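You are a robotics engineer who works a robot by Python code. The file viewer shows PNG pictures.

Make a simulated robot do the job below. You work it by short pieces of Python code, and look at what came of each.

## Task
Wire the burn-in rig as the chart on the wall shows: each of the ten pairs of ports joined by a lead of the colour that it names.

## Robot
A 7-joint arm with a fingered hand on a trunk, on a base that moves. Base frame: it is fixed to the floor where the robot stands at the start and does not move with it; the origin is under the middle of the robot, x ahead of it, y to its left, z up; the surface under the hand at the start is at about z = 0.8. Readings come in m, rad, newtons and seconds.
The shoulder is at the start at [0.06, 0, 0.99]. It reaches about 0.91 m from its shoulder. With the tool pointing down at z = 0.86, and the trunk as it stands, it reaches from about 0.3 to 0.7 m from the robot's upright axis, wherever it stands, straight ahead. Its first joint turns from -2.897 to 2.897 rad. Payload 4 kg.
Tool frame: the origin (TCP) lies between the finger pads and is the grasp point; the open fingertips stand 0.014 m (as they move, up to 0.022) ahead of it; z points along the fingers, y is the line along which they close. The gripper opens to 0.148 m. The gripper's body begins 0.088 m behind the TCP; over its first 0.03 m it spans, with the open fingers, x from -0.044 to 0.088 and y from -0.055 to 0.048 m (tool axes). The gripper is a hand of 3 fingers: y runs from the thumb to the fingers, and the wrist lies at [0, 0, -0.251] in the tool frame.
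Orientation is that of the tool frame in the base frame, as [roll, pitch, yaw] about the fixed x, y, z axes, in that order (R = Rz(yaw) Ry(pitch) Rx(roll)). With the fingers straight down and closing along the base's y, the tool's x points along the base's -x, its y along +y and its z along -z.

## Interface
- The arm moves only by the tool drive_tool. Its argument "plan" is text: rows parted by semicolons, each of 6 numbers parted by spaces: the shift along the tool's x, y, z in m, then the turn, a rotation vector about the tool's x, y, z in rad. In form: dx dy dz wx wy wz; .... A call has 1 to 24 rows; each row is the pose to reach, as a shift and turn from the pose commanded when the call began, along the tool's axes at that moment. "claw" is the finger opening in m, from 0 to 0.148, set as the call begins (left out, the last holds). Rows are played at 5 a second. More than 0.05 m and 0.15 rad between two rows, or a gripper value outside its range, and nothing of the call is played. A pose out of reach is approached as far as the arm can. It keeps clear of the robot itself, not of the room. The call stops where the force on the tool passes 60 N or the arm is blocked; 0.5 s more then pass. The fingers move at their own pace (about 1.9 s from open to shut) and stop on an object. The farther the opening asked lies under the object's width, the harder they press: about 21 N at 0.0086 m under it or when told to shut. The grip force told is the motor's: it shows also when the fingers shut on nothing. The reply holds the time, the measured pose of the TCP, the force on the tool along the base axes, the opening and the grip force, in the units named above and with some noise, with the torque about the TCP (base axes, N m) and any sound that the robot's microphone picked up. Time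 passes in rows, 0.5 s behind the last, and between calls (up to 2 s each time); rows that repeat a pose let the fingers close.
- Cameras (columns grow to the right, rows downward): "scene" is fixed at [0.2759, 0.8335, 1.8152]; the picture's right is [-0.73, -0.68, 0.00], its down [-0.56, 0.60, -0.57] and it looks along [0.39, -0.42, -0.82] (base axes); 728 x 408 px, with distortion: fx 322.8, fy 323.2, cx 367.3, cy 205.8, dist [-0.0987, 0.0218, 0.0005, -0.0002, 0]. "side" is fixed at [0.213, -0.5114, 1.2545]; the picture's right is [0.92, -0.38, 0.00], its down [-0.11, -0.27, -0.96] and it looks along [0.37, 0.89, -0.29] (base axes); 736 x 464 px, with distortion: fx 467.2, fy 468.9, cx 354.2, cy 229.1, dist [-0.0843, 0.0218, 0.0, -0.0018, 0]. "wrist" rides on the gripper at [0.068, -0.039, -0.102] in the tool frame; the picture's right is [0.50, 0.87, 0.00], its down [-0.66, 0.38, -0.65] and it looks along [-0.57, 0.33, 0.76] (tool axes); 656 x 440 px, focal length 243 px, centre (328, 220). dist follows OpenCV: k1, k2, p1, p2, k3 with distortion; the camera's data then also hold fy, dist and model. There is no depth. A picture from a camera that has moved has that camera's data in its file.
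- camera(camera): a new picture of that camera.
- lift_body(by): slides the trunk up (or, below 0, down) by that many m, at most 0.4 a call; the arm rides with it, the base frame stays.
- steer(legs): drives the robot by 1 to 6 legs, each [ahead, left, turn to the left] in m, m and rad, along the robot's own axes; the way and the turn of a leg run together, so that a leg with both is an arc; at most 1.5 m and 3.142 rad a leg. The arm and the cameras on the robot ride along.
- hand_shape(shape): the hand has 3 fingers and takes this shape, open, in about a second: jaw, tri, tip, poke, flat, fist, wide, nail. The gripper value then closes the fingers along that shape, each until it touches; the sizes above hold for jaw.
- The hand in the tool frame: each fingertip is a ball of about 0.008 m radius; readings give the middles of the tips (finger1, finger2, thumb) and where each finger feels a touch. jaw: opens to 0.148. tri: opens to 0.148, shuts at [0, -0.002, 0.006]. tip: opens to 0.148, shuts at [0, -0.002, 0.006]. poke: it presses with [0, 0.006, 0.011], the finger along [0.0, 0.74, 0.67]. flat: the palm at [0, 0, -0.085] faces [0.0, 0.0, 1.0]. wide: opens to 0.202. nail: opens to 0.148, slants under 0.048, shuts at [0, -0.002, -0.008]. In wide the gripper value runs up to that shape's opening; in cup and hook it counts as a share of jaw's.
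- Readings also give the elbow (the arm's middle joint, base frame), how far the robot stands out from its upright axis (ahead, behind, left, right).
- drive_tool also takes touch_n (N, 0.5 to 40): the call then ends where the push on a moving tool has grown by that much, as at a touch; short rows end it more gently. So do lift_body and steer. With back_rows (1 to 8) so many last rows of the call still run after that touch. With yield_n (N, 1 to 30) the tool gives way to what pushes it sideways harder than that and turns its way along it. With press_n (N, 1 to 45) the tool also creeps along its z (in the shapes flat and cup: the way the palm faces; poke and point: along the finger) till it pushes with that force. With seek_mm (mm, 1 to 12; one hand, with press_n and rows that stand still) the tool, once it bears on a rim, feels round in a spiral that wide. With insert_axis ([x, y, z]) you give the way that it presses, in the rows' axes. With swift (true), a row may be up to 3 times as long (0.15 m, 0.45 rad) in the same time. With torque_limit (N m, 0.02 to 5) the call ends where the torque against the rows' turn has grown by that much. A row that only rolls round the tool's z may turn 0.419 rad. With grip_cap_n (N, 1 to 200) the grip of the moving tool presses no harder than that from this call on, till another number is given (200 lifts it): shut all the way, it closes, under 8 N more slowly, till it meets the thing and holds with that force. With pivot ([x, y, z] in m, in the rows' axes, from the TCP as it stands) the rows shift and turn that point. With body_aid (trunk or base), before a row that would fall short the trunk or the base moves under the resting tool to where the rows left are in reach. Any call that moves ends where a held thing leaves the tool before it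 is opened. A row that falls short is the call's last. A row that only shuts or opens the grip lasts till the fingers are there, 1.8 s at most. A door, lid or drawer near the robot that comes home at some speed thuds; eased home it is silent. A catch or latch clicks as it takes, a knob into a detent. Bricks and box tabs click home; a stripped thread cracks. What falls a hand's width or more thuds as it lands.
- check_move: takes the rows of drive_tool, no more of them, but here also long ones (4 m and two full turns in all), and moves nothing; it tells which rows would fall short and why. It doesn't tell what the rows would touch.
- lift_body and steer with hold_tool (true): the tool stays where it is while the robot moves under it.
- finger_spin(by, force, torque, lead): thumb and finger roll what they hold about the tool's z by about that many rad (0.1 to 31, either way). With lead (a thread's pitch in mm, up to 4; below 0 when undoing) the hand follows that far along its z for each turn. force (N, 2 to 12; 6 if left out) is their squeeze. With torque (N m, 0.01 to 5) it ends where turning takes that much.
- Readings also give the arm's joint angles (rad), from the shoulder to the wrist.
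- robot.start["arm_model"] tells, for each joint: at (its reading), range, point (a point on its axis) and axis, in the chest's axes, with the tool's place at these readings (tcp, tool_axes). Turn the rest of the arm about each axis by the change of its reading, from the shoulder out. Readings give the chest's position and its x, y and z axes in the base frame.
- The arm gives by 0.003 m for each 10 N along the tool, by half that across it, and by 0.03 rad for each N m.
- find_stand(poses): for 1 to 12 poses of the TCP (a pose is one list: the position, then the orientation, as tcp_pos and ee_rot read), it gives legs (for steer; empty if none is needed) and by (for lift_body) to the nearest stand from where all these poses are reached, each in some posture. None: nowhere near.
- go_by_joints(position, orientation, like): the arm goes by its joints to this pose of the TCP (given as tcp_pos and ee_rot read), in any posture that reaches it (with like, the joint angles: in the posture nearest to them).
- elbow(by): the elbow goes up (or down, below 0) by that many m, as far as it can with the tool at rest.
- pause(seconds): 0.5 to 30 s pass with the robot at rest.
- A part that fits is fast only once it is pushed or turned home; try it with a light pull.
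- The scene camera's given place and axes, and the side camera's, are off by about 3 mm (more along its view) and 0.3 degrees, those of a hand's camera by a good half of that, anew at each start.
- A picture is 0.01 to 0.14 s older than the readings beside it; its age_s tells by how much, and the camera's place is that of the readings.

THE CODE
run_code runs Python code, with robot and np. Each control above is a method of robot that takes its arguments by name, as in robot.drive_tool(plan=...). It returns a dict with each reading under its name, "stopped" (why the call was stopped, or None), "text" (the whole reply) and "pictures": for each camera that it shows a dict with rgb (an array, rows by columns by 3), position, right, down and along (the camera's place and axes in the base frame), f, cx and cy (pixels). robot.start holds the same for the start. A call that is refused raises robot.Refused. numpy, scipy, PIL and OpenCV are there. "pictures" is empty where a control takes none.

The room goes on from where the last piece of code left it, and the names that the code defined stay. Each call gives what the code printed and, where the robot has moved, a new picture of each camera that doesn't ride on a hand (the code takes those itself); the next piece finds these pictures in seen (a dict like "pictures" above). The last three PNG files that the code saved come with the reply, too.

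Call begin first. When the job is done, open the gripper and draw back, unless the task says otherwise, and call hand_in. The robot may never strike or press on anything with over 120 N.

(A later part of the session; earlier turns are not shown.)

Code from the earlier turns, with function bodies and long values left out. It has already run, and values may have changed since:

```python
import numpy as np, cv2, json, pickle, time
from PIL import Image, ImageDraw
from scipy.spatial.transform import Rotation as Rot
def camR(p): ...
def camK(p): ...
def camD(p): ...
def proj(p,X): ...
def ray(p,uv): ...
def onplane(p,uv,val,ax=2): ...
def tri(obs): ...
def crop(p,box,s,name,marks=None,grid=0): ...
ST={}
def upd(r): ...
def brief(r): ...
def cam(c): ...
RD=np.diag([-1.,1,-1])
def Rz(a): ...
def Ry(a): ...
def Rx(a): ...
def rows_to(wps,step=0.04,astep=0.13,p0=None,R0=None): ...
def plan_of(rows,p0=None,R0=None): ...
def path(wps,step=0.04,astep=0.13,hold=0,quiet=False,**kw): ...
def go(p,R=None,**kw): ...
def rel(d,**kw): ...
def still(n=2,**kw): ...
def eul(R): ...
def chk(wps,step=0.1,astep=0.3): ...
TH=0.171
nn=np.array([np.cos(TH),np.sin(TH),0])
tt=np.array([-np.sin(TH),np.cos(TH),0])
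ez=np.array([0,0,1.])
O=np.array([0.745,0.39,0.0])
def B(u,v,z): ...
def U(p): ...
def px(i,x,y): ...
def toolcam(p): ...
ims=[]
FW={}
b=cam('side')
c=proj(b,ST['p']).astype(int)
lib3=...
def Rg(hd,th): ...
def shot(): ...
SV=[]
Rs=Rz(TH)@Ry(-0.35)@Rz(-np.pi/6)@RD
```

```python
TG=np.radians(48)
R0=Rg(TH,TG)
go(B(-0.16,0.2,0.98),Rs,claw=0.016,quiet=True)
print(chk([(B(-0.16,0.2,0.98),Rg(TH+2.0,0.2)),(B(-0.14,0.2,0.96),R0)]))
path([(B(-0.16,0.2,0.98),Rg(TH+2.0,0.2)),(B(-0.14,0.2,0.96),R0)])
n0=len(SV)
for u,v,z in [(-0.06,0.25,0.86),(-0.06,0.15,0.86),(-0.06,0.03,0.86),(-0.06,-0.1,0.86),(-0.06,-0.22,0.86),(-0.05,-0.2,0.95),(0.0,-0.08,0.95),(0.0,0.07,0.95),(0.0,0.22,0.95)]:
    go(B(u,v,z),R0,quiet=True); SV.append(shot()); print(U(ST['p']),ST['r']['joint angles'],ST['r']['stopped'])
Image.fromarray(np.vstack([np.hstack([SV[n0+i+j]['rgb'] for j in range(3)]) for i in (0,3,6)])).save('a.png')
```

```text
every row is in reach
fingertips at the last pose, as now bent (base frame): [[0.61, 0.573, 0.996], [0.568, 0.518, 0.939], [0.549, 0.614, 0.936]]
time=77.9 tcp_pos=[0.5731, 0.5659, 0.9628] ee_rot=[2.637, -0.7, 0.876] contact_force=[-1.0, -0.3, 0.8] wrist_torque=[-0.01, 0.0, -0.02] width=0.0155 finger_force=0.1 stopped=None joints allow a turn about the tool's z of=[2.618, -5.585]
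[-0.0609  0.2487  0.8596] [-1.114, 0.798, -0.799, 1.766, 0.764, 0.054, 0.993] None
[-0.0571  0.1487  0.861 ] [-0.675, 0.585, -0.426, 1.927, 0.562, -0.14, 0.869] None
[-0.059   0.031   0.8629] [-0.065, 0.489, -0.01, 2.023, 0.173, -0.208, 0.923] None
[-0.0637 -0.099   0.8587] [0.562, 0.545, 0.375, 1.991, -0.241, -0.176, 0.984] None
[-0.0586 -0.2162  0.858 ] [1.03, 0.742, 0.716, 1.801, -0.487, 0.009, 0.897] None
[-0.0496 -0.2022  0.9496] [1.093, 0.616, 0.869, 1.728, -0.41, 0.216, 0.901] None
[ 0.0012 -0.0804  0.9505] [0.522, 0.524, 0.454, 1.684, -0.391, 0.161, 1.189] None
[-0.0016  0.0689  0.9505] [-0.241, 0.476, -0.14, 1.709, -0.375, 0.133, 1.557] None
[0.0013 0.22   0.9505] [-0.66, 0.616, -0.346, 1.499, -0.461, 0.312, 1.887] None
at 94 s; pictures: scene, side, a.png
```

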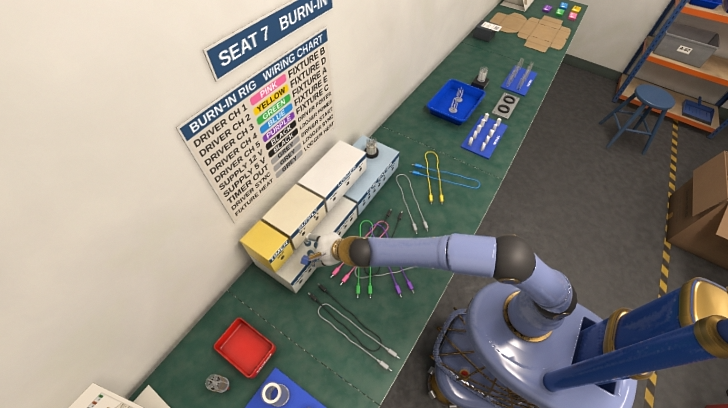

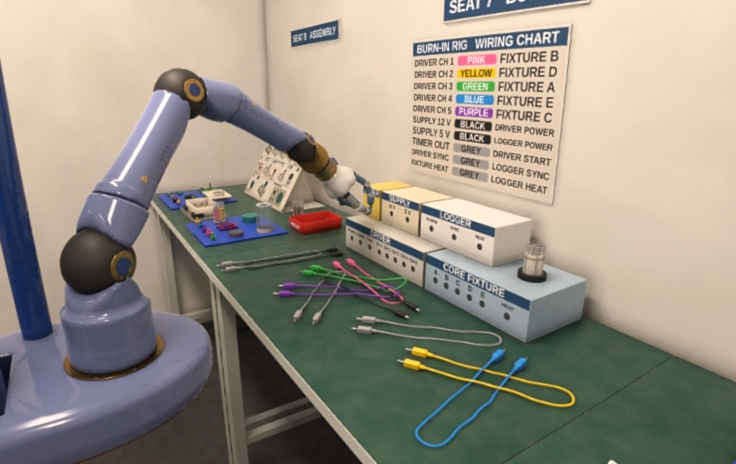

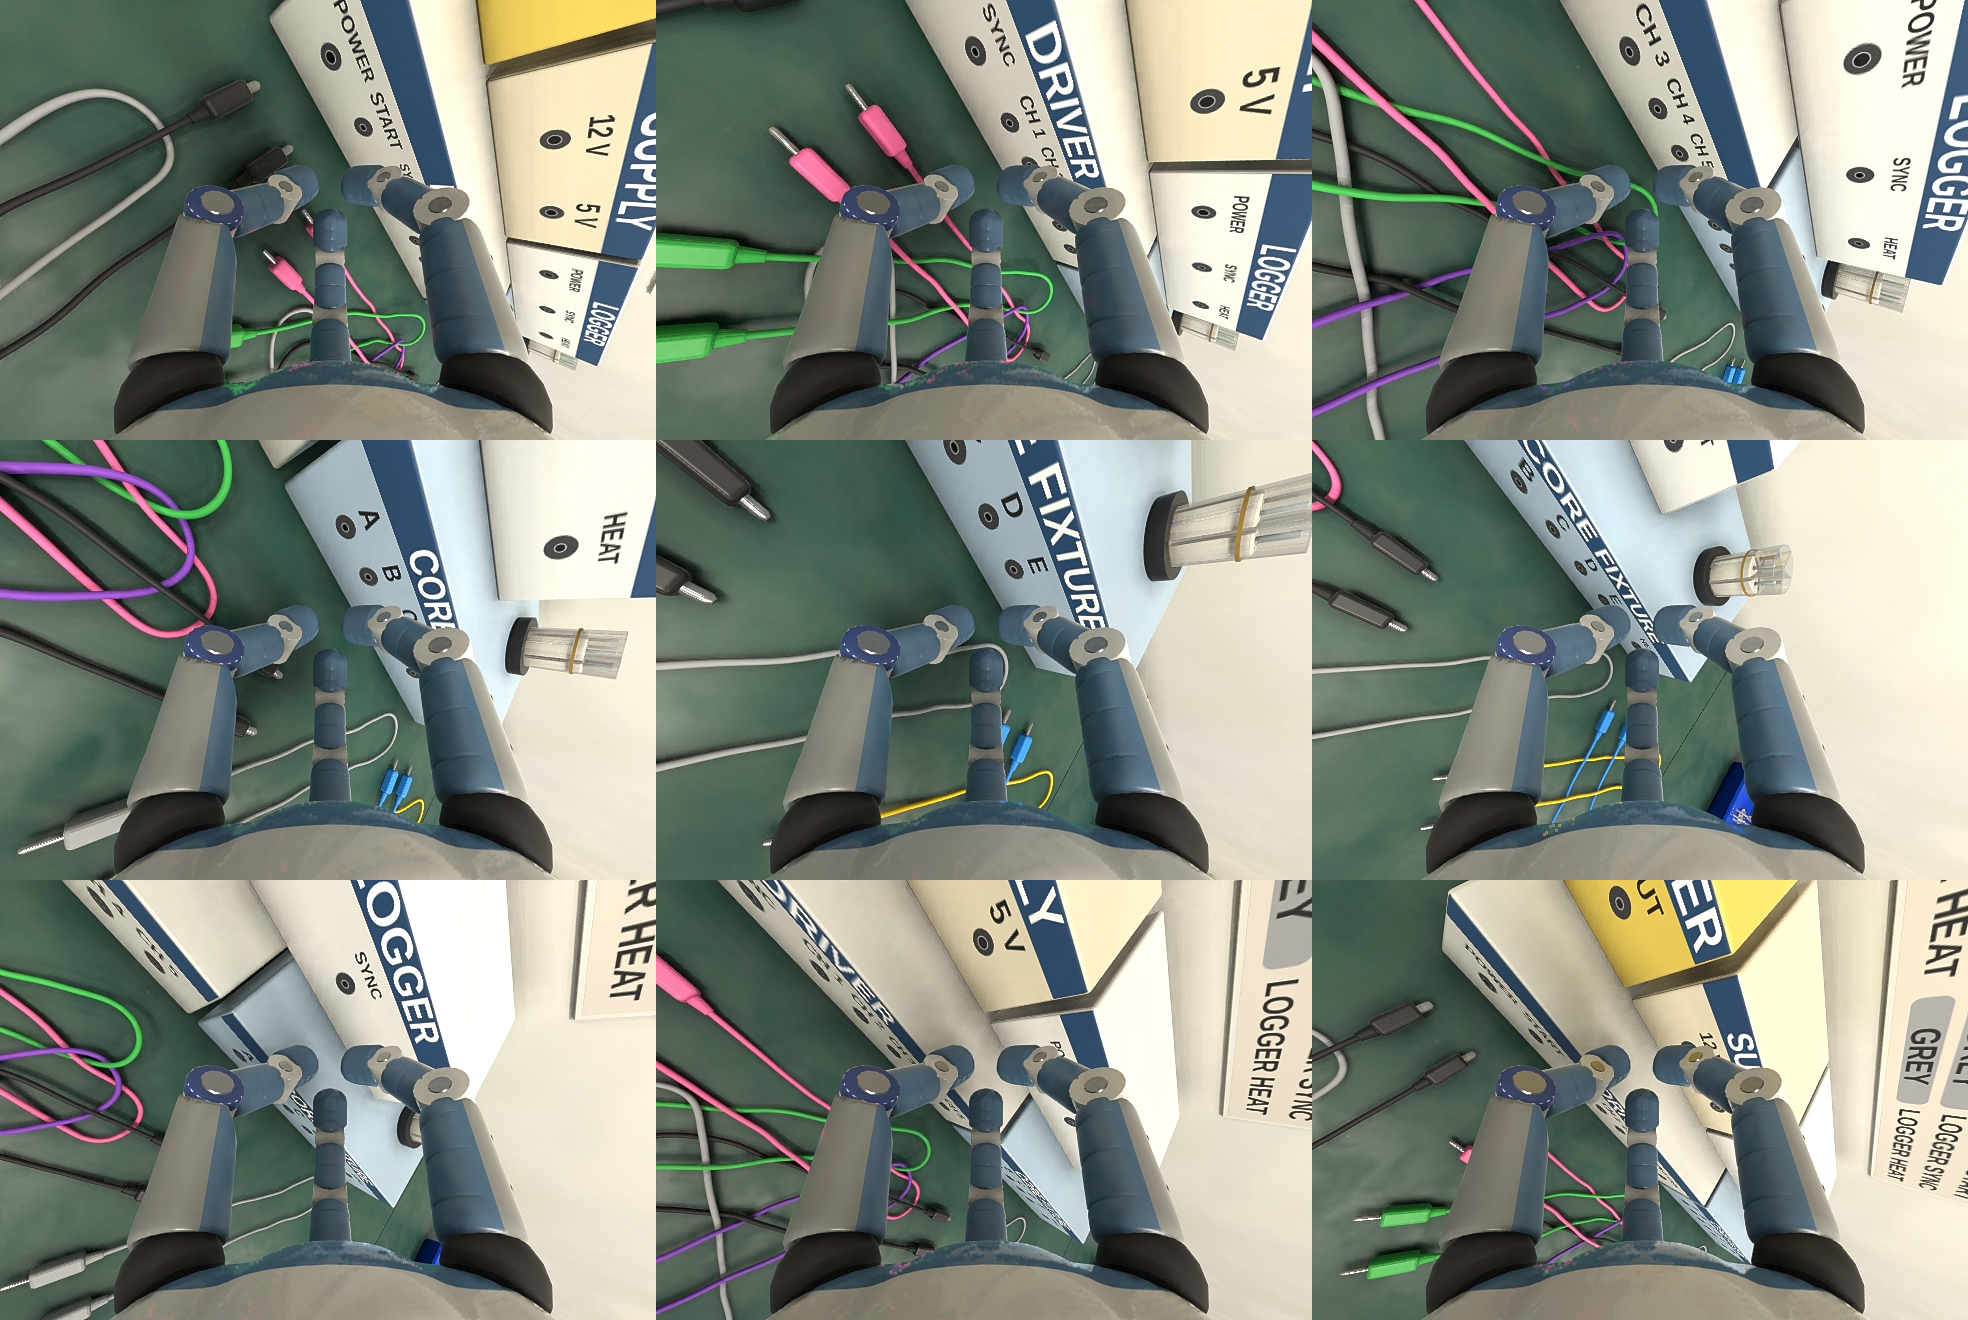

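```python
go(B(-0.1,0.15,0.99),R0,quiet=True)
names_lo=['DPOW','DSTART','DSYNC','CH1','CH2','CH3','CH4','CH5','A','B','C','D','E','FHEAT']
names_hi=['TOUT','12V','5V','LPOW','LSYNC','LHEAT']
def fl(i,x,y): return np.array([655-x,439-y],float)
man={'DPOW':(4,214,1106-880),'DSTART':(4,257,226),'DSYNC':(4,300,227),'CH1':(4,343,227),'CH2':(4,376,227),'CH3':(4,409,228),'CH4':(4,443,228),'CH5':(3,1042-656,666-440),
'A':(1,934-656,225),'B':(1,968-656,226),'C':(1,1001-656,226),'D':(0,285,227),'E':(0,319,227),'FHEAT':(0,380,227),
'TOUT':(4,226,130),'12V':(3,885-656,128),'5V':(4,379,130),'LPOW':(2,285,130),'LSYNC':(2,358,131),'LHEAT':(0,252,128)}
def on_u(p,uv,u):
    d=ray(p,uv);o=np.array(p['position']); return o+d*(u-(o-O)@nn)/(d@nn)
PT={k:on_u(SV[i],fl(i,x,y),0.0 if k in names_lo else 0.06) for k,(i,x,y) in man.items()}
def rect(p,C,e1,e2,half=0.016,res=0.00025):
    n=int(2*half/res); g=(np.arange(n)-(n-1)/2)*res
    X=C+g[None,:,None]*e1+g[:,None,None]*e2
    uv=proj(p,X.reshape(-1,3)).reshape(n,n,2).astype(np.float32)
    return cv2.remap(p['rgb'],uv[...,0],uv[...,1],cv2.INTER_CUBIC,borderValue=0),g
def det_port(p,C):
    d=C-p['position']
    if d@p['along']<0.05 or d@nn/np.linalg.norm(d)<0.35: return None
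    uv=proj(p,C)
    if not(12<uv[0]<644 and 12<uv[1]<428): return None
    im,g=rect(p,C,-tt,-ez); G=im.astype(float).mean(2)
    hi=np.percentile(G,80); 
    if hi<120: return None
    m=(G<(hi+65)/2).astype(np.uint8)
    from scipy import ndimage as ni
    m=ni.binary_fill_holes(m); m=ni.binary_opening(m,iterations=5)
    L,n=ni.label(m); l=L[len(g)//2,len(g)//2]
    if l==0: return None
    yy,xx=np.nonzero(L==l); ar=len(xx)*0.25**2
    ev=np.linalg.eigvalsh(np.cov(xx,yy))
    if not(110<ar<260) or ev[1]/ev[0]>1.35: return None
    X=C+np.interp(xx.mean(),range(len(g)),g)*-tt+np.interp(yy.mean(),range(len(g)),g)*-ez
    return proj(p,X),ar,im
obs=[];ims=[]
for i,p in enumerate(SV):
    for k,C in PT.items():
        r=det_port(p,C)
        if r: obs.append((i,k,r[0])); ims.append(r[2]); 
print(len(obs),{k:sum(o[1]==k for o in obs) for k in PT})
for k in PT: print(k,U(PT[k]))
while len(ims)%12: ims.append(np.zeros_like(ims[0]))
Image.fromarray(np.vstack([np.hstack(ims[i:i+12]) for i in range(0,len(ims),12)])).save('a.png')
```

```text
73 {'DPOW': 3, 'DSTART': 3, 'DSYNC': 4, 'CH1': 4, 'CH2': 3, 'CH3': 3, 'CH4': 4, 'CH5': 4, 'A': 5, 'B': 4, 'C': 4, 'D': 5, 'E': 4, 'FHEAT': 2, 'TOUT': 1, '12V': 3, '5V': 5, 'LPOW': 4, 'LSYNC': 5, 'LHEAT': 3}
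DPOW [0.     0.2932 0.8414]
DSTART [-0.      0.2488  0.8414]
DSYNC [-0.      0.2045  0.8401]
CH1 [0.     0.16   0.8401]
CH2 [0.     0.1257 0.84  ]
CH3 [-0.      0.0913  0.8388]
CH4 [0.     0.0558 0.8388]
CH5 [-0.      0.018   0.8373]
A [-0.     -0.0675  0.8373]
B [-0.     -0.103   0.8361]
C [-0.     -0.1375  0.8361]
D [ 0.     -0.1763  0.8374]
E [ 0.     -0.2113  0.8373]
FHEAT [-0.     -0.2741  0.8371]
TOUT [0.06   0.2854 0.9262]
12V [0.06   0.1853 0.9249]
5V [0.06   0.1202 0.9263]
LPOW [0.06   0.0228 0.9263]
LSYNC [ 0.06   -0.0561  0.9252]
LHEAT [ 0.06   -0.1394  0.9254]
at 96 s; pictures: scene, side, a.png
```

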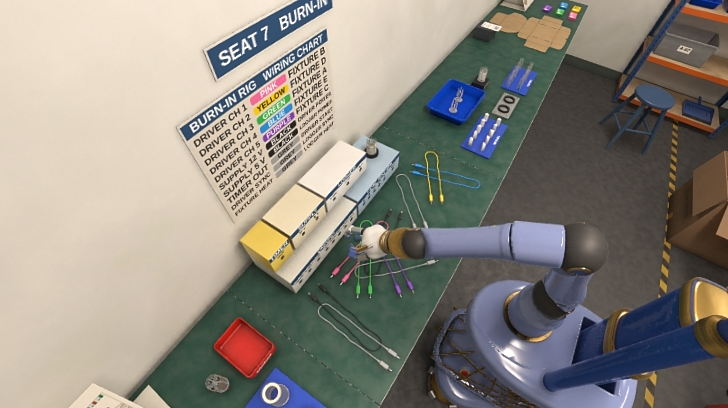

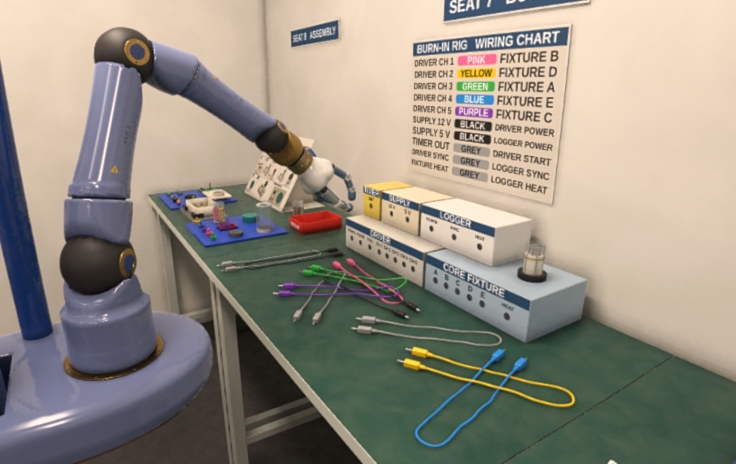

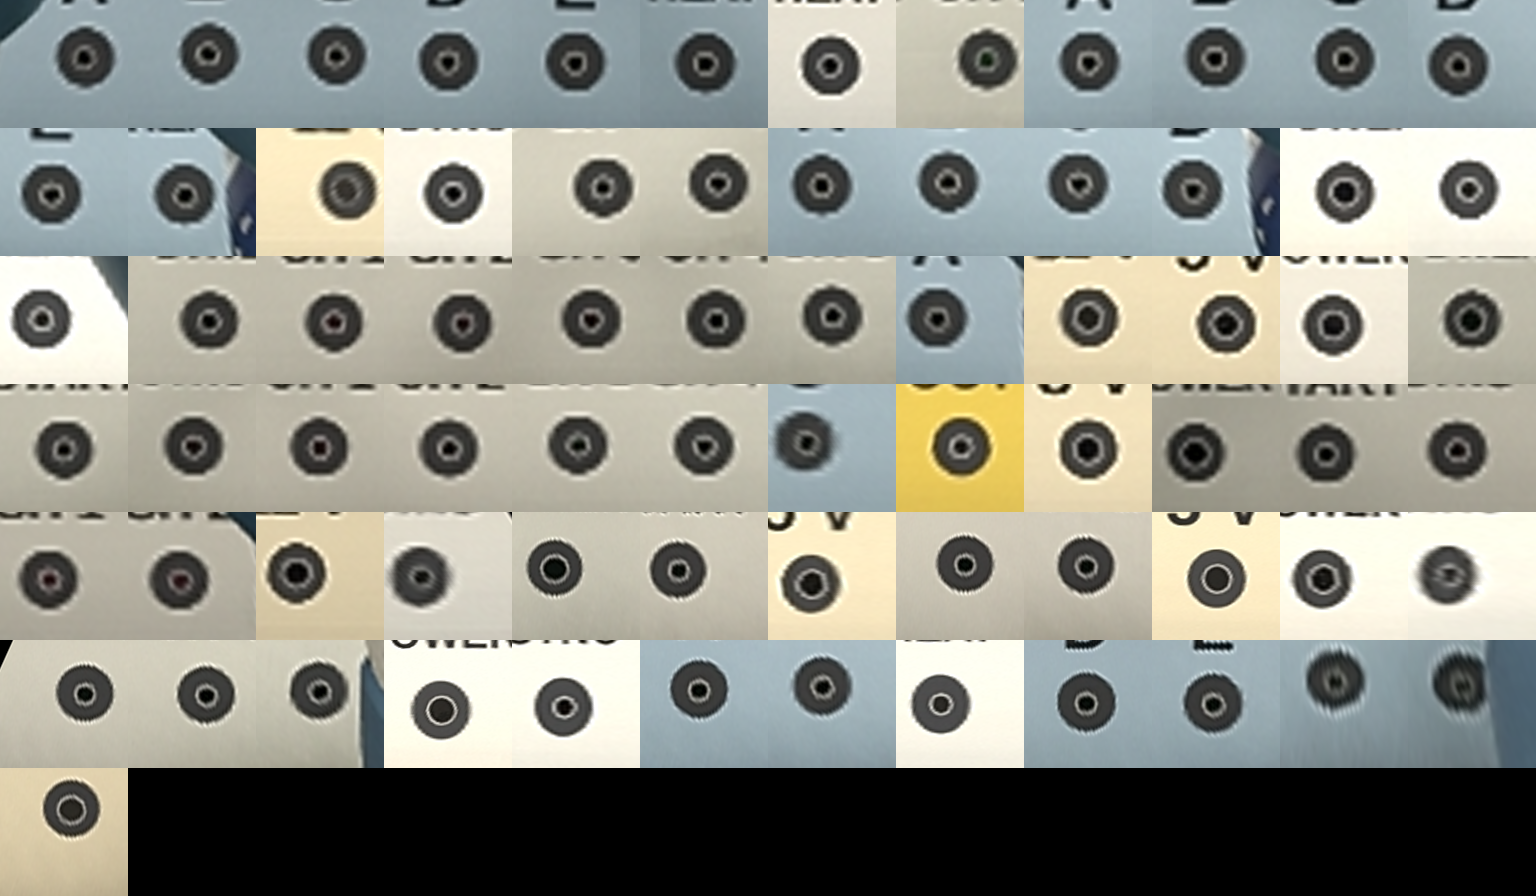

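```python
for p in SV: print(p['tR'].T@(p['position']-p['tp'])*1000, Rot.from_matrix(p['tR'].T@camR(p).T).as_rotvec())
from scipy.optimize import least_squares
keys=list(PT)
def corr(p,x):
    q=dict(p); Rm=camR(p).T; q['position']=p['position']+Rm@x[:3]; Rn=Rm@Rot.from_rotvec(x[3:6]).as_matrix()
    q['right'],q['down'],q['along']=Rn.T; return q
def ports(x):
    th,u0,u1,z0,z1=x[:5]; n=np.array([np.cos(th),np.sin(th),0]);t=np.array([-np.sin(th),np.cos(th),0])
    return {k:O+n*(u0 if k in names_lo else u1)+t*x[5+i]+ez*(z0 if k in names_lo else z1) for i,k in enumerate(keys)}
def res(x):
    P=ports(x); xc=x[25:31]; xv=x[33:].reshape(-1,6); out=[]
    cs=[corr(corr(p,xc),xv[i]) for i,p in enumerate(SV)]
    for i,k,uv in obs: out+=list((proj(cs[i],P[k])+x[31:33]-uv)/0.25)
    out+=list(xc/np.array([.002]*3+[.004]*3))+list((xv/np.array([.0003]*3+[.0015]*3)).ravel())+list((x[31:33]+0.0)/0.5)
    return np.array(out)
x0=np.r_[TH,0,0.06,0.838,0.926,[U(PT[k])[1] for k in keys],np.zeros(8),np.zeros(6*len(SV))]
sol=least_squares(res,x0,loss='soft_l1',x_scale=1e-3); x=sol.x
print(x[:5],x[25:33]); print(dict(zip(keys,np.round(x[5:25],4))))
r=res(x)[:2*len(obs)]*.25; print(r.std(),np.abs(r).max()); print(x[33:].reshape(-1,6)*1000)
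print(np.sqrt(np.diag(np.linalg.inv(sol.jac.T@sol.jac)))[:33]*1000)
```

```text
[  67.8921  -37.3626 -100.3589] [-0.6441 -0.3757  1.0016]
[  67.6031  -38.8765 -100.4728] [-0.6447 -0.3738  1.0002]
[  67.322   -38.9234 -101.4571] [-0.6449 -0.3717  1.0015]
[  67.4474  -38.8727 -101.635 ] [-0.6455 -0.3711  1.0013]
[  68.1105  -39.2503 -100.9154] [-0.646  -0.3751  1.0021]
[  68.3101  -38.6886 -102.9666] [-0.6446 -0.3717  1.0001]
[  65.6996  -39.1963 -100.828 ] [-0.6438 -0.3737  0.9993]
[  65.9137  -39.2198 -101.9342] [-0.6488 -0.3726  0.9981]
[  65.5254  -39.1063 -100.983 ] [-0.6459 -0.3736  0.9994]
[  66.7803  -39.5724 -100.8115] [-0.6465 -0.3723  1.0002]
[  65.0592  -39.3093 -102.1637] [-0.6466 -0.3713  1.0002]
[  67.3338  -41.0275 -102.2799] [-0.6469 -0.3738  1.0016]
[  66.9155  -39.216  -101.6869] [-0.6463 -0.3707  1.0027]
[  67.3879  -39.766  -100.3243] [-0.644  -0.3735  1.0007]
[  67.6947  -36.5999 -101.0838] [-0.6438 -0.3714  1.0028]
[0.1611 0.0064 0.0666 0.8339 0.9238] [-0.0012 -0.0009 -0.0009  0.0013  0.0022 -0.0015 -0.0692 -0.3908]
{'DPOW': np.float64(0.2987), 'DSTART': np.float64(0.2519), 'DSYNC': np.float64(0.2049), 'CH1': np.float64(0.1589), 'CH2': np.float64(0.123), 'CH3': np.float64(0.087), 'CH4': np.float64(0.0511), 'CH5': np.float64(0.0151), 'A': np.float64(-0.067), 'B': np.float64(-0.1029), 'C': np.float64(-0.1388), 'D': np.float64(-0.1749), 'E': np.float64(-0.2107), 'FHEAT': np.float64(-0.2757), 'TOUT': np.float64(0.2898), '12V': np.float64(0.1889), '5V': np.float64(0.1189), 'LPOW': np.float64(0.0241), 'LSYNC': np.float64(-0.0559), 'LHEAT': np.float64(-0.1359)}
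0.054694067322477176 0.21046161731720758
[[ 0.114  -0.0947 -0.4514  0.3581  2.363  -0.1764]
 [ 0.0212  0.196   0.2199 -0.8901 -0.4105  0.5011]
 [-0.036  -0.1418  0.1138  1.3225 -0.2372 -0.6793]
 [-0.0632  0.0566 -0.0872 -0.5603 -0.7116 -0.3736]
 [ 0.0433 -0.1508  0.0339  1.3059  0.141  -0.9517]
 [-0.122   0.0698  0.1549 -0.1126 -0.0507 -0.1213]
 [-0.0954  0.1457 -0.3159 -0.6709  0.7737  0.2516]
 [-0.2414 -0.4998 -0.0593  1.2637 -2.4044  0.0465]
 [ 0.1339 -0.0097 -0.0699  0.0888  0.5395  0.4551]
 [-0.1987  0.2638  0.2891 -1.6881 -1.9255  0.0798]
 [ 0.2954 -0.3681 -0.1411  1.7138  0.8773  0.4539]
 [ 0.0844  0.065   0.0241 -0.4324  0.5511  0.0521]
 [ 0.      0.      0.     -0.      0.      0.    ]
 [ 0.0484  0.1782  0.1051 -0.9172  0.175   0.109 ]
 [ 0.      0.      0.      0.      0.      0.    ]]
[  1.0626   1.3067   1.3291   1.9188   1.914    0.4751   0.439    0.4206   0.4034   0.4107   0.4019   0.3937   0.3958   0.4065   0.4142   0.4296   0.4277
   0.4574   0.574    0.5708   0.4608   0.4085   0.4096   0.4279   0.454    0.5138   1.1078   2.0437   1.7316   0.9951   0.8887 412.4741 559.5608]
at 96 s; pictures: none, as the robot has not moved
```

```python
XC=x[25:31].copy(); PT=ports(x); DUV=x[31:33].copy()
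TH=float(x[0]); nn=np.array([np.cos(TH),np.sin(TH),0]); tt=np.array([-np.sin(TH),np.cos(TH),0]); O=O+nn*x[1]
R0=Rg(TH,TG)
lib4=r'''
def shot(n=2):
    if n: still(n)
    p=corr(cam('wrist'),XC); p['cx']+=DUV[0]; p['cy']+=DUV[1]; p['tp']=ST['p'].copy(); p['tR']=ST['R'].copy(); return p
def ortho(p,u0=-0.40,u1=0.02,v0=-0.55,v1=0.45,res=0.0007,z=0.803,name=None,marks=None):
    us=np.arange(u1,u0,-res); vs=np.arange(v1,v0,-res)
    X=O+us[:,None,None]*nn+vs[None,:,None]*tt+z*ez
    Xc=(X-p['position'])@camR(p).T
    xn=Xc[...,0]/Xc[...,2]; yn=Xc[...,1]/Xc[...,2]; d=camD(p); r2=xn*xn+yn*yn; k=1+d[0]*r2+d[1]*r2*r2
    xd=xn*k+2*d[2]*xn*yn+d[3]*(r2+2*xn*xn); yd=yn*k+d[2]*(r2+2*yn*yn)+2*d[3]*xn*yn
    mu=(xd*p['f']+p['cx']).astype(np.float32); mv=(yd*p.get('fy',p['f'])+p['cy']).astype(np.float32); mu[Xc[...,2]<0.01]=-9
    im=Image.fromarray(cv2.remap(p['rgb'],mu,mv,cv2.INTER_CUBIC)); D_=ImageDraw.Draw(im)
    g=0.05 if (u1-u0)>0.15 else 0.01
    for u in np.arange(np.ceil(u0/g)*g,u1,g):
        y=(u1-u)/res; D_.line([0,y,8,y],fill='red'); D_.text((10,y-5),f'{u:.2f}',fill='red')
        for v in np.arange(np.ceil(v0/g)*g,v1,g): D_.point([(v1-v)/res,y],fill='red')
    for v in np.arange(np.ceil(v0/g)*g,v1,g):
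        xx=(v1-v)/res; D_.line([xx,0,xx,8],fill='red'); D_.text((xx-10,10),f'{v:.2f}',fill='red')
    if marks is not None:
        for m in marks:
            xx=(v1-m[1])/res;y=(u1-m[0])/res; D_.line([xx-5,y,xx+5,y],fill='red');D_.line([xx,y-5,xx,y+5],fill='red')
    if name: im.save(name)
    return im
'''
open('lib4.py','w').write(lib4); exec(lib4)
OV=[]
Rv=Rg(TH+np.pi/2+np.pi/6,0)
go(B(-0.17,0.15,1.0),Rg(TH+1.0,0.3),claw=0.148,quiet=True)
for u,v in [(-0.13,0.22),(-0.13,0.04),(-0.13,-0.3)]:
    go(B(u,v,0.93),Rv,quiet=True); OV.append(shot()); print(ST['r']['stopped'],ST['r']['joint angles'])
for i,p in enumerate(OV): crop(p,(0,0,656,440),2,f'v{i}.png')
```

```text
None [-0.236, 0.745, 0.284, 1.061, -0.194, 1.361, -0.55]
None [0.122, 0.6, 0.298, 1.304, -0.178, 1.258, -0.855]
None [0.62, 0.871, 0.213, 0.829, -0.162, 1.45, -1.499]
at 106 s; pictures: scene, side, v0.png, v1.png, v2.png
```

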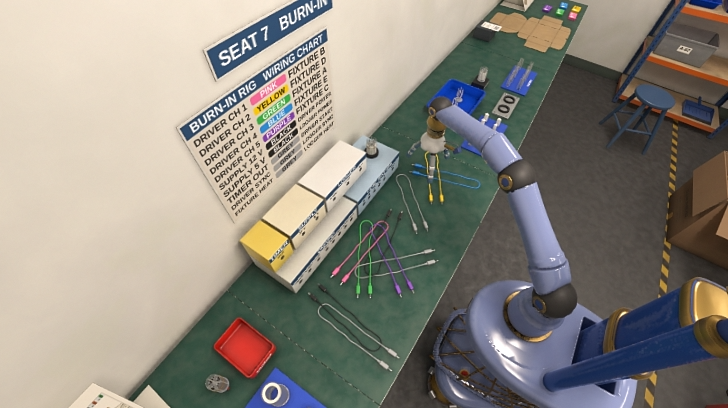

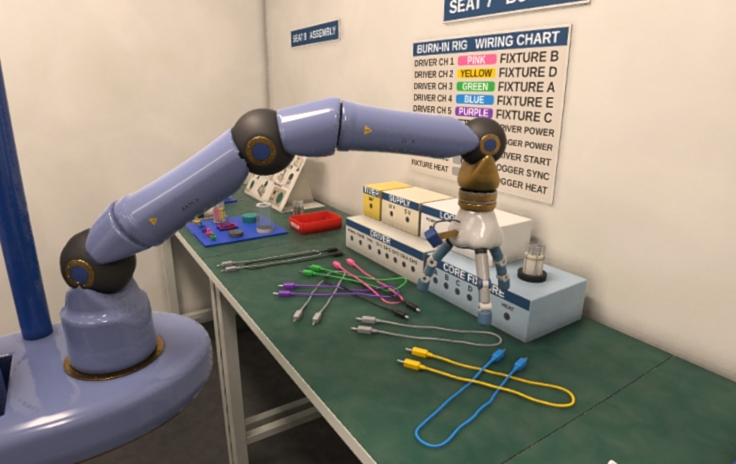

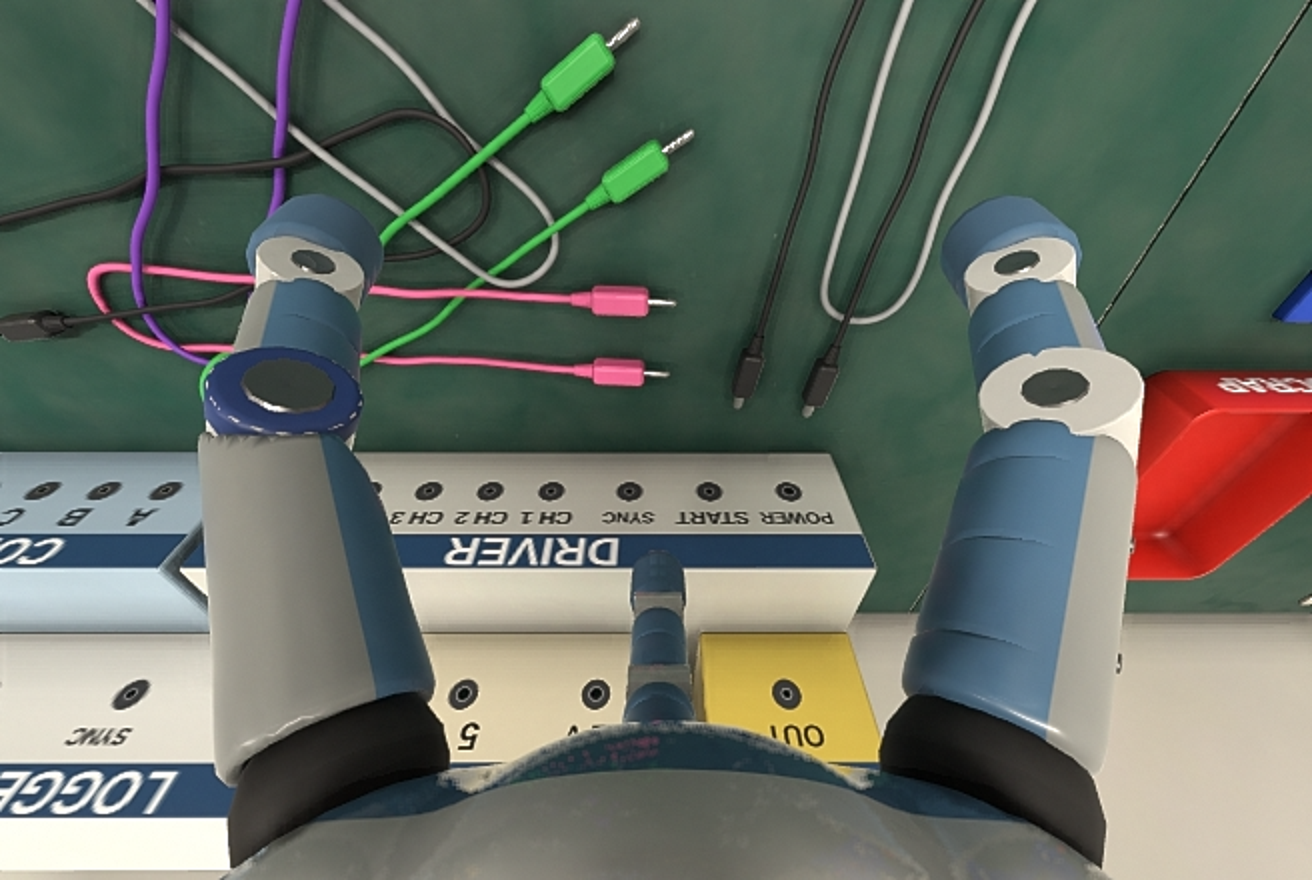

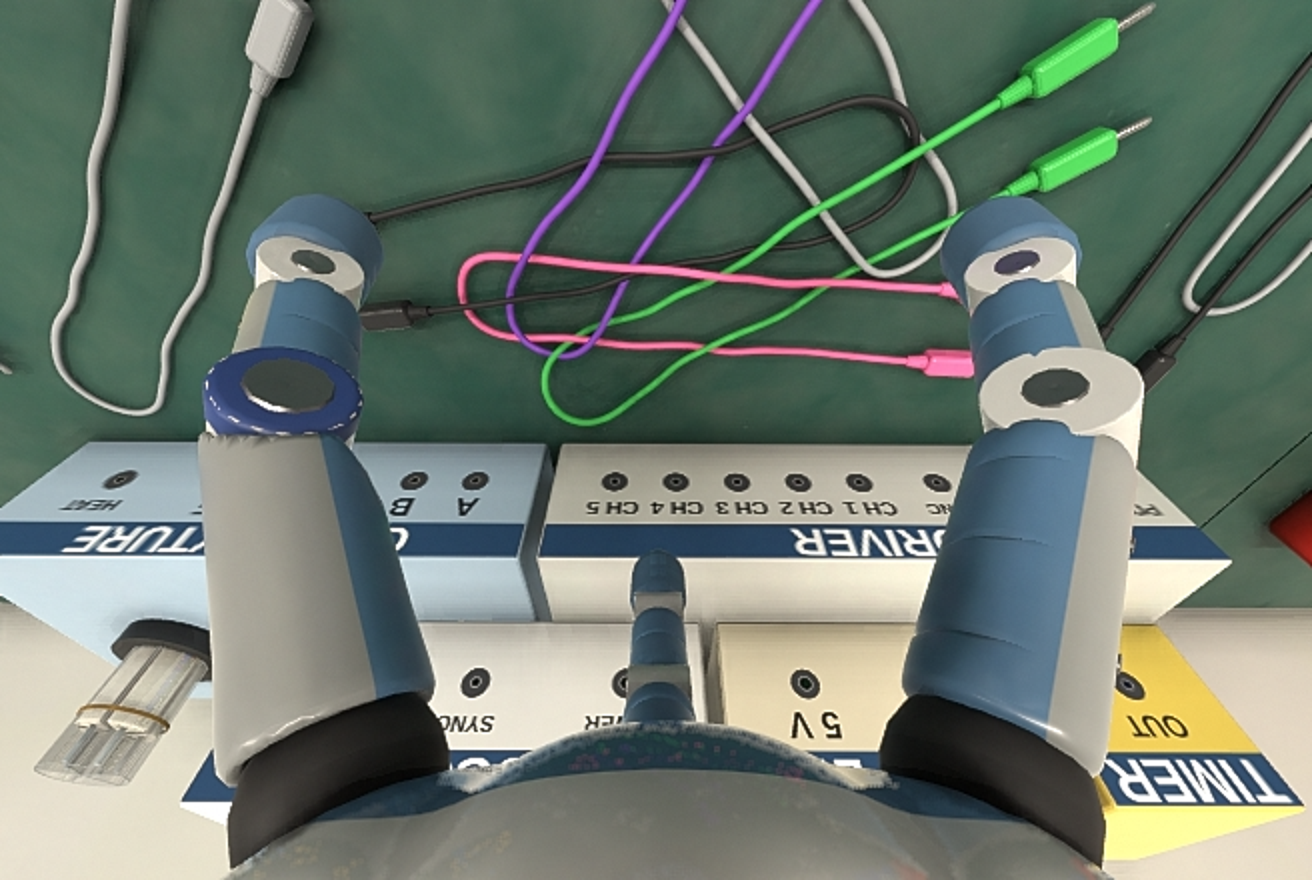

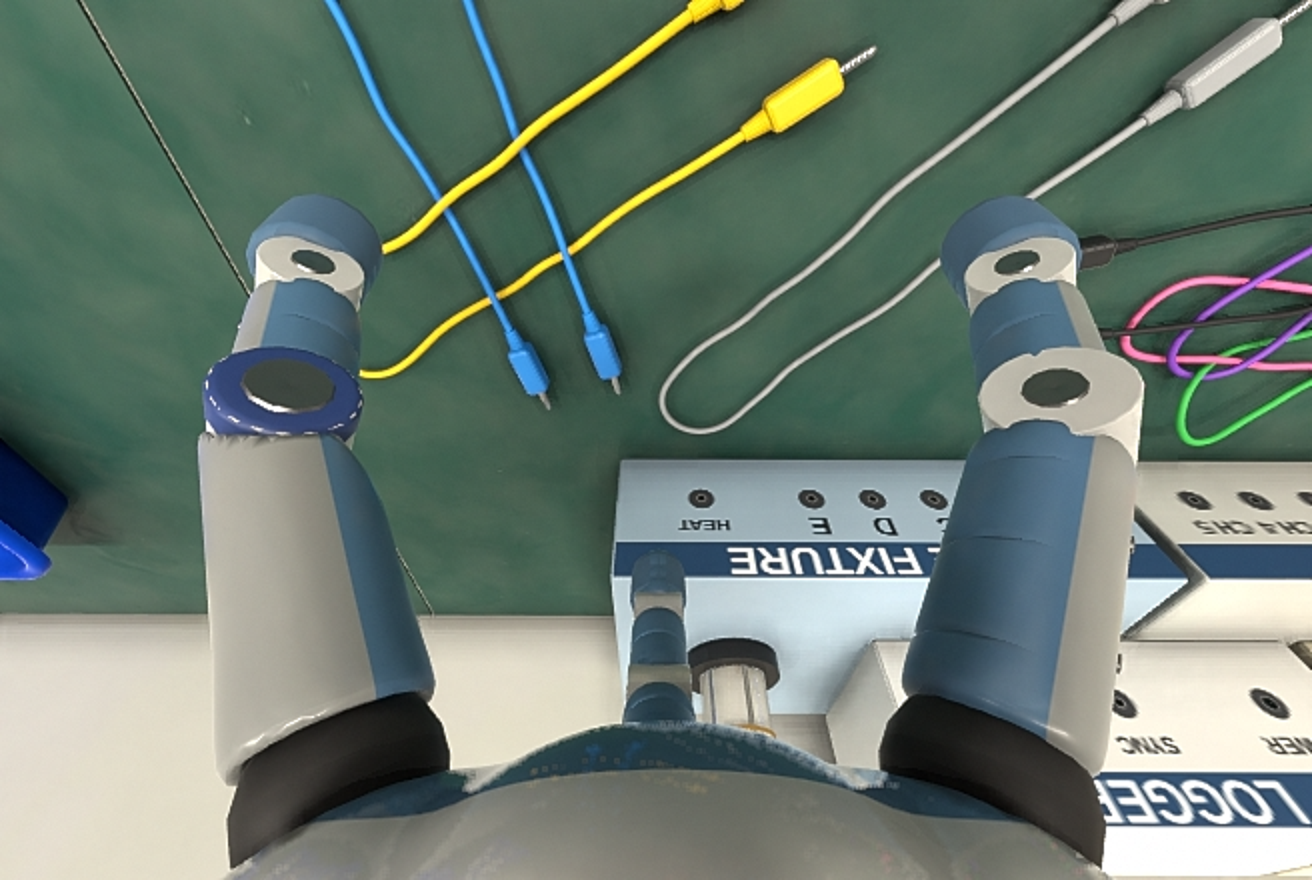

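```python
lib5=r'''
from scipy.optimize import minimize
ZA=0.806
def Rp(hd,pitch=0,roll=0): return Rz(hd)@Ry(-pitch)@Rx(roll)
def _ring(a,r,n=10): t=np.arange(n)*2*np.pi/n; return np.c_[np.full(n,a),r*np.cos(t),r*np.sin(t)]
def parts(black=False):
    b=0.0015;pts=[]
    for sa in(-1,1):
        for sl in(-1,1):
            for sh in(-1,1):
                c=np.array([sa*(.013-b),sl*(.006-b),sh*(.006-b)]); s=np.array([sa,sl,sh])
                for d in [(1,0,0),(0,1,0),(0,0,1),(.7,.7,0),(.7,0,.7),(0,.7,.7),(.58,.58,.58)]: pts.append(c+b*s*d)
    pr,pl=(0.00275,0.011) if black else (0.00175,0.014)
    return [np.array(pts),np.r_[_ring(-.013,.0038),_ring(-.023,.0026)],np.r_[_ring(.013,pr),_ring(.013+pl-.001,pr),_ring(.013+pl,pr*.6)]]
def lin(p,X):
    Xc=(X-p['position'])@camR(p).T
    if 'dist' in p: return proj(p,X)
    return Xc[:,:2]/Xc[:,2:]*p['f']+[p['cx'],p['cy']]
def hulls(p,C,R,black=False): return [cv2.convexHull(lin(p,C+P@R.T).astype(np.float32))[:,0] for P in parts(black)]
def sil(p,C,R,box,ss=4,which=(0,1),black=False):
    m=np.zeros(((box[3]-box[1])*ss,(box[2]-box[0])*ss),np.uint8)
    for i,h in enumerate(hulls(p,C,R,black)):
        if i in which: cv2.fillConvexPoly(m,np.round(((h-box[:2]+.5)*ss-.5)*16).astype(np.int32),255,cv2.LINE_8,4)
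    return cv2.resize(m,None,fx=1/ss,fy=1/ss,interpolation=cv2.INTER_AREA)/255.
def overlay(p,poses,box,s,name=None,black=False,marks=None):
    box=tuple(int(b) for b in box); im=crop(p,box,s,None,marks=marks,grid=20); d=ImageDraw.Draw(im)
    for (C,R),col in zip(poses,['red','yellow','cyan','white']):
        for h in hulls(p,C,R,black):
            q=[tuple(z) for z in (h-box[:2]+.5)*s]; d.line(q+[q[0]],fill=col)
    if name: im.save(name)
    return im
def colscore(rgb,col):
    f=rgb.astype(float); r,g,b=f[...,0],f[...,1],f[...,2]; s=r+g+b+1
    cl=lambda x:np.clip(x,-1,1)
    if col=='blue': return cl(np.minimum(((b-r)/s-0.22)/0.06,(b-g)/s/0.03))
    if col=='yellow': return cl(np.minimum(((r-b)/s-0.15)/0.1,((g-b)/s-0.13)/0.06))
    if col=='pink': return cl(np.minimum(((r-g)/s-0.06)/0.08,(r-b)/s/0.03))
    if col=='purple': return cl(np.minimum((r-g)/s/0.05,((b-r)/s-0.02)/0.03))
    if col=='green': return cl(((g-np.maximum(r,b))/s-0.175)/0.04)
    if col=='grey': return cl(np.minimum(np.minimum((0.055-(g-r)/s)/0.03,(0.07-np.abs(b-r)/s)/0.03),(s/3-80)/15))
    if col=='black': return cl(np.minimum(np.minimum((0.06-(g-r)/s)/0.04,(0.1-np.abs(b-r)/s)/0.03),(115-s/3)/15))
def fitplug(p,C,hd,col,rng=0.008,arng=0.3,z=None,mask=None):
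    C=np.array(C,float); C[2]=ZA if z is None else z
    c=proj(p,C); rad=int(0.04*p['f']/((C-p['position'])@p['along']))+4
    H,W_=p['rgb'].shape[:2]
    box=np.array([max(0,int(c[0])-rad),max(0,int(c[1])-rad),min(W_,int(c[0])+rad),min(H,int(c[1])+rad)])
    sc=colscore(p['rgb'],col)
    if mask is not None: sc=sc*(~mask)
    sc=sc[box[1]:box[3],box[0]:box[2]]
    f=lambda x:-(sil(p,C+[x[0]*1e-3,x[1]*1e-3,0],Rp(hd+x[2]*.05),box)*sc).sum()
    g=np.linspace(-rng*1e3,rng*1e3,7)
    c0=sorted([(f((a,b,c_)),a,b,c_) for a in g for b in g for c_ in np.linspace(-arng,arng,3)/.05])[0][1:]
    c0=np.array(c0)
    for sz in (2,0.7):
        s=minimize(f,c0,method='Nelder-Mead',options=dict(initial_simplex=np.vstack([c0,c0+sz*np.eye(3)]),xatol=.03,fatol=.05)); c0=s.x
    C=C+[c0[0]*1e-3,c0[1]*1e-3,0]; hd=hd+c0[2]*.05
    q=-s.fun/sil(p,C,Rp(hd),box).sum()
    return C,hd,q,box
'''
open('lib5.py','w').write(lib5); exec(lib5)
p=OV[2]; ims=[]
for uv,hd,col in [((602,350),0.5,'blue'),((529,367),0.5,'blue'),((803,95),2.4,'yellow')]:
    C,hd,q,box=fitplug(p,onplane(p,np.array(uv)/2,ZA),hd,col); print(U(C),np.degrees(hd-TH),q)
    ims.append(np.array(overlay(p,[(C,Rp(hd))],box,6).resize((500,500))))
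Image.fromarray(np.hstack(ims)).save('a.png')
ortho(cam('scene'),name='b.png')
```

```text
[-0.0841 -0.3312  0.806 ] 16.83313411641601 0.9394216788395771
[-0.074  -0.3711  0.806 ] 18.137344970893963 0.9396928772657517
[-0.1933 -0.2488  0.806 ] 122.04852299043223 0.9942883372964928
at 106 s; pictures: a.png, b.png
```

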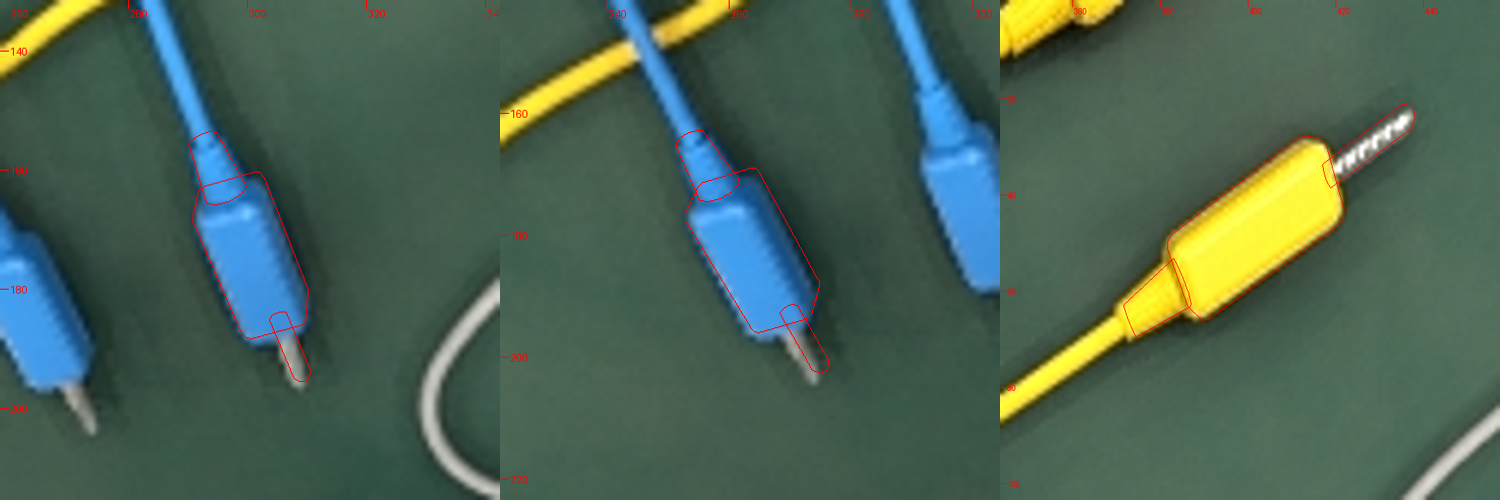

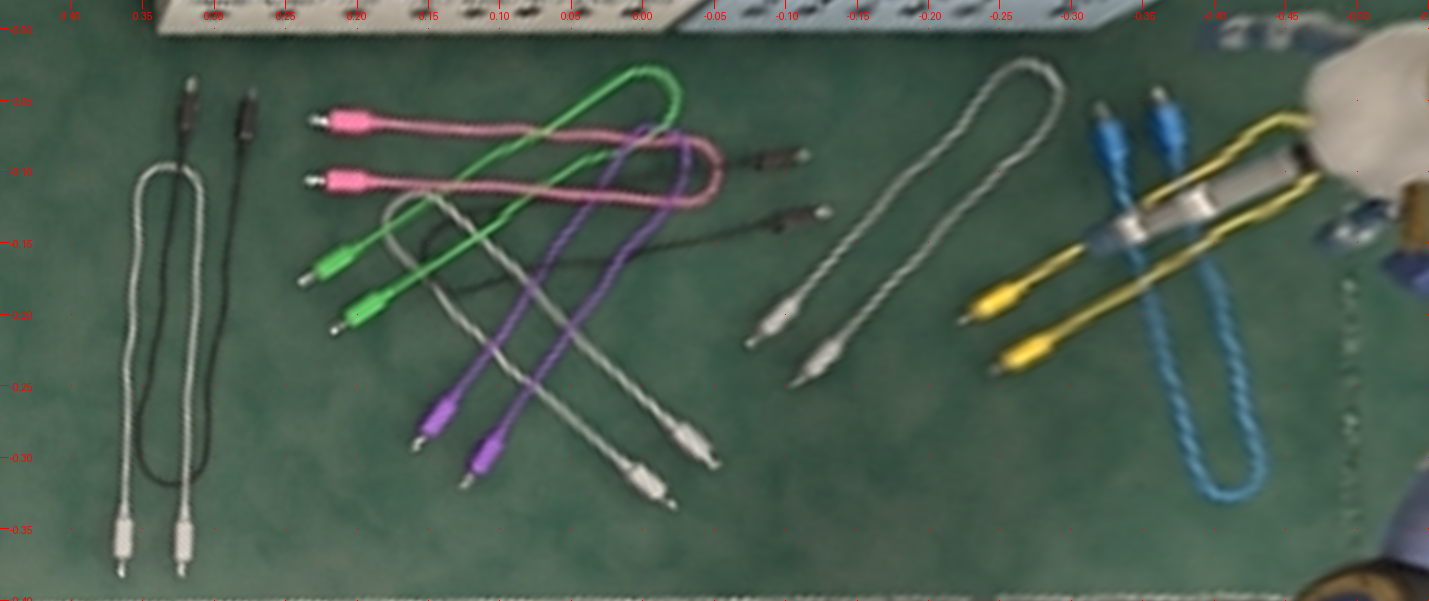

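```python
lib6=r'''
_g=np.arctan2(0.654,0.756)
CRN=np.mean([Rot.from_matrix(p['tR'].T@camR(p).T).as_rotvec() for p in SV],0); CRN=Rot.from_rotvec(CRN).as_matrix()
CPN=np.array([0.0672,-0.0389,-0.1015])
def camtool(raw):
    R=camR(raw).T@CRN.T; R=Rot.from_matrix(R).as_matrix(); return raw['position']-R@CPN,R
def shot(n=2):
    if n: still(n)
    raw=cam('wrist'); p=corr(raw,XC); p['cx']+=DUV[0]; p['cy']+=DUV[1]; p['tp'],p['tR']=camtool(raw); p['rp']=ST['p'].copy(); p['tips']=np.array(ST['r']['fingertips']); return p
def show(r=None):
    r=ST['r'] if r is None else r
    print('t',r['time'],'uvz',U(r['tcp_pos']),'F',np.round([np.dot(r.get('mean force',r['contact_force']),a) for a in (nn,tt,ez)],1),'w',r['width'],'grip',r['finger_force'],'stop',r['stopped'],{k:v for k,v in r.items() if k not in KNOWN})
KNOWN=['time','tcp_pos','ee_rot','contact_force','wrist_torque','width','finger_force','stopped','text','pictures','shape','fingertips','joint angles','elbow','trunk travel left (down, up)','robot x, y, heading','stands out','chest position','chest axes','mean force',"joints allow a turn about the tool's z of"]
'''
open('lib6.py','w').write(lib6); exec(lib6)
Rb=Rg(TH+np.radians(17),TG)
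go(B(-0.2,-0.22,0.95),Rg(TH+1.0,0.4),claw=0.016,quiet=True)
go(B(-0.27,-0.17,0.9),Rb,quiet=True)
go(B(-0.27,-0.17,0.84),Rb,quiet=True)
for i in range(6):
    p=shot(); print(U(p['tp'])*1000,U(p['rp'])*1000,Rot.from_matrix(p['tR']@Rb.T).as_rotvec(),Rot.from_matrix(ST['R']@Rb.T).as_rotvec())
    rel([0,0,-0.002],quiet=True)
r=rel([0,0,-0.02],step=0.001,touch_n=2,quiet=True); show()
p=shot(); show(); print(U(p['tp']), [(p['tp']+p['tR']@t)[2] for t in p['tips']]); print(ST['r']['text'])
rel([0,0,0.03],quiet=True)
```

```text
[-267.2483 -170.6418  840.5846] [-267.6856 -170.3975  840.4   ] [-0.0049  0.0012  0.0038] [-0.0053  0.0033  0.0042]
[-268.9669 -170.3337  837.8053] [-267.7338 -170.6936  838.1   ] [-0.0054  0.0026  0.0008] [-0.0053  0.0033  0.0042]
[-270.18   -171.509   836.0366] [-268.8516 -170.7146  836.1   ] [-0.0046  0.0031  0.0044] [-0.004   0.0011  0.0029]
[-269.671  -170.861   833.6835] [-269.6573 -170.685   833.9   ] [-0.0055  0.0016  0.0032] [-0.004   0.0011  0.0029]
[-269.8515 -170.8029  832.1651] [-269.2785 -170.8479  831.1   ] [-0.0046  0.0027  0.0038] [-0.004   0.0011  0.0029]
[-269.9935 -171.2072  829.2328] [-269.9078 -169.7325  829.9   ] [-0.0061  0.0026  0.0041] [-0.004   0.0011  0.0029]
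STOPPED stopped in row 10: the force on the tool changed by as much as was asked; the commanded pose now lies on the row's line, as far along as the tool got
t 120.2 uvz [-0.2705 -0.1713  0.819 ] F [-0.   0.5  0.8] w 0.0149 grip 0.1 stop stopped in row 10: the force on the tool changed by as much as was asked; the commanded pose now lies on the row's line, as far along as the tool got {'touch': [None, None, [-0.0054, -0.0166, 0.0154]], 'stopped in row 10': "the force on the tool changed by as much as was asked; the commanded pose now lies on the row's line, as far along as the tool got"}
t 120.9 uvz [-0.2699 -0.1709  0.8193] F [-0.3 -0.   1.7] w 0.0147 grip 0.1 stop None {'touch': [None, None, [-0.0051, -0.0169, 0.0149]]}
[-0.2703 -0.1701  0.8197] [np.float64(0.8269117216090212), np.float64(0.8099418173169027), np.float64(0.8099451370291064)]
time: 120.9
tcp_pos: [0.5123, 0.179, 0.8193]
ee_rot: [2.634, -0.695, 1.173]
contact_force: [-1.7, -0.2, 2.2]
mean force: [-0.29, -0.08, 1.68]
wrist_torque: [0.04, 0.01, 0.05]
width: 0.0147
finger_force: 0.1
shape: jaw
fingertips: [[0.0135, 0.0075, 0.0062], [-0.0135, 0.0086, 0.0064], [0.0009, -0.016, 0.0064]]
touch: [-, -, [-0.0051, -0.0169, 0.0149]]
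joint angles: [1.096, 0.436, 0.304, 2.393, 1.696, 0.613, -1.677]
elbow: [0.211, 0.1512, 1.2792]
joints allow a turn about the tool's z of: [4.712, -1.222]
trunk travel left (down, up): [-0.425, 0.165]
robot x, y, heading: [0.0412, 0.2753, 0.173]
stands out: [0.478, 0.325, 0.34, 0.299]
chest position: [0.0383, 0.2727, 0.9903]
chest axes: [[0.985, 0.1727, 0.0001], [-0.1727, 0.985, 0.0], [-0.0001, 0.0, 1.0]]
at 122 s; pictures: scene, side
```

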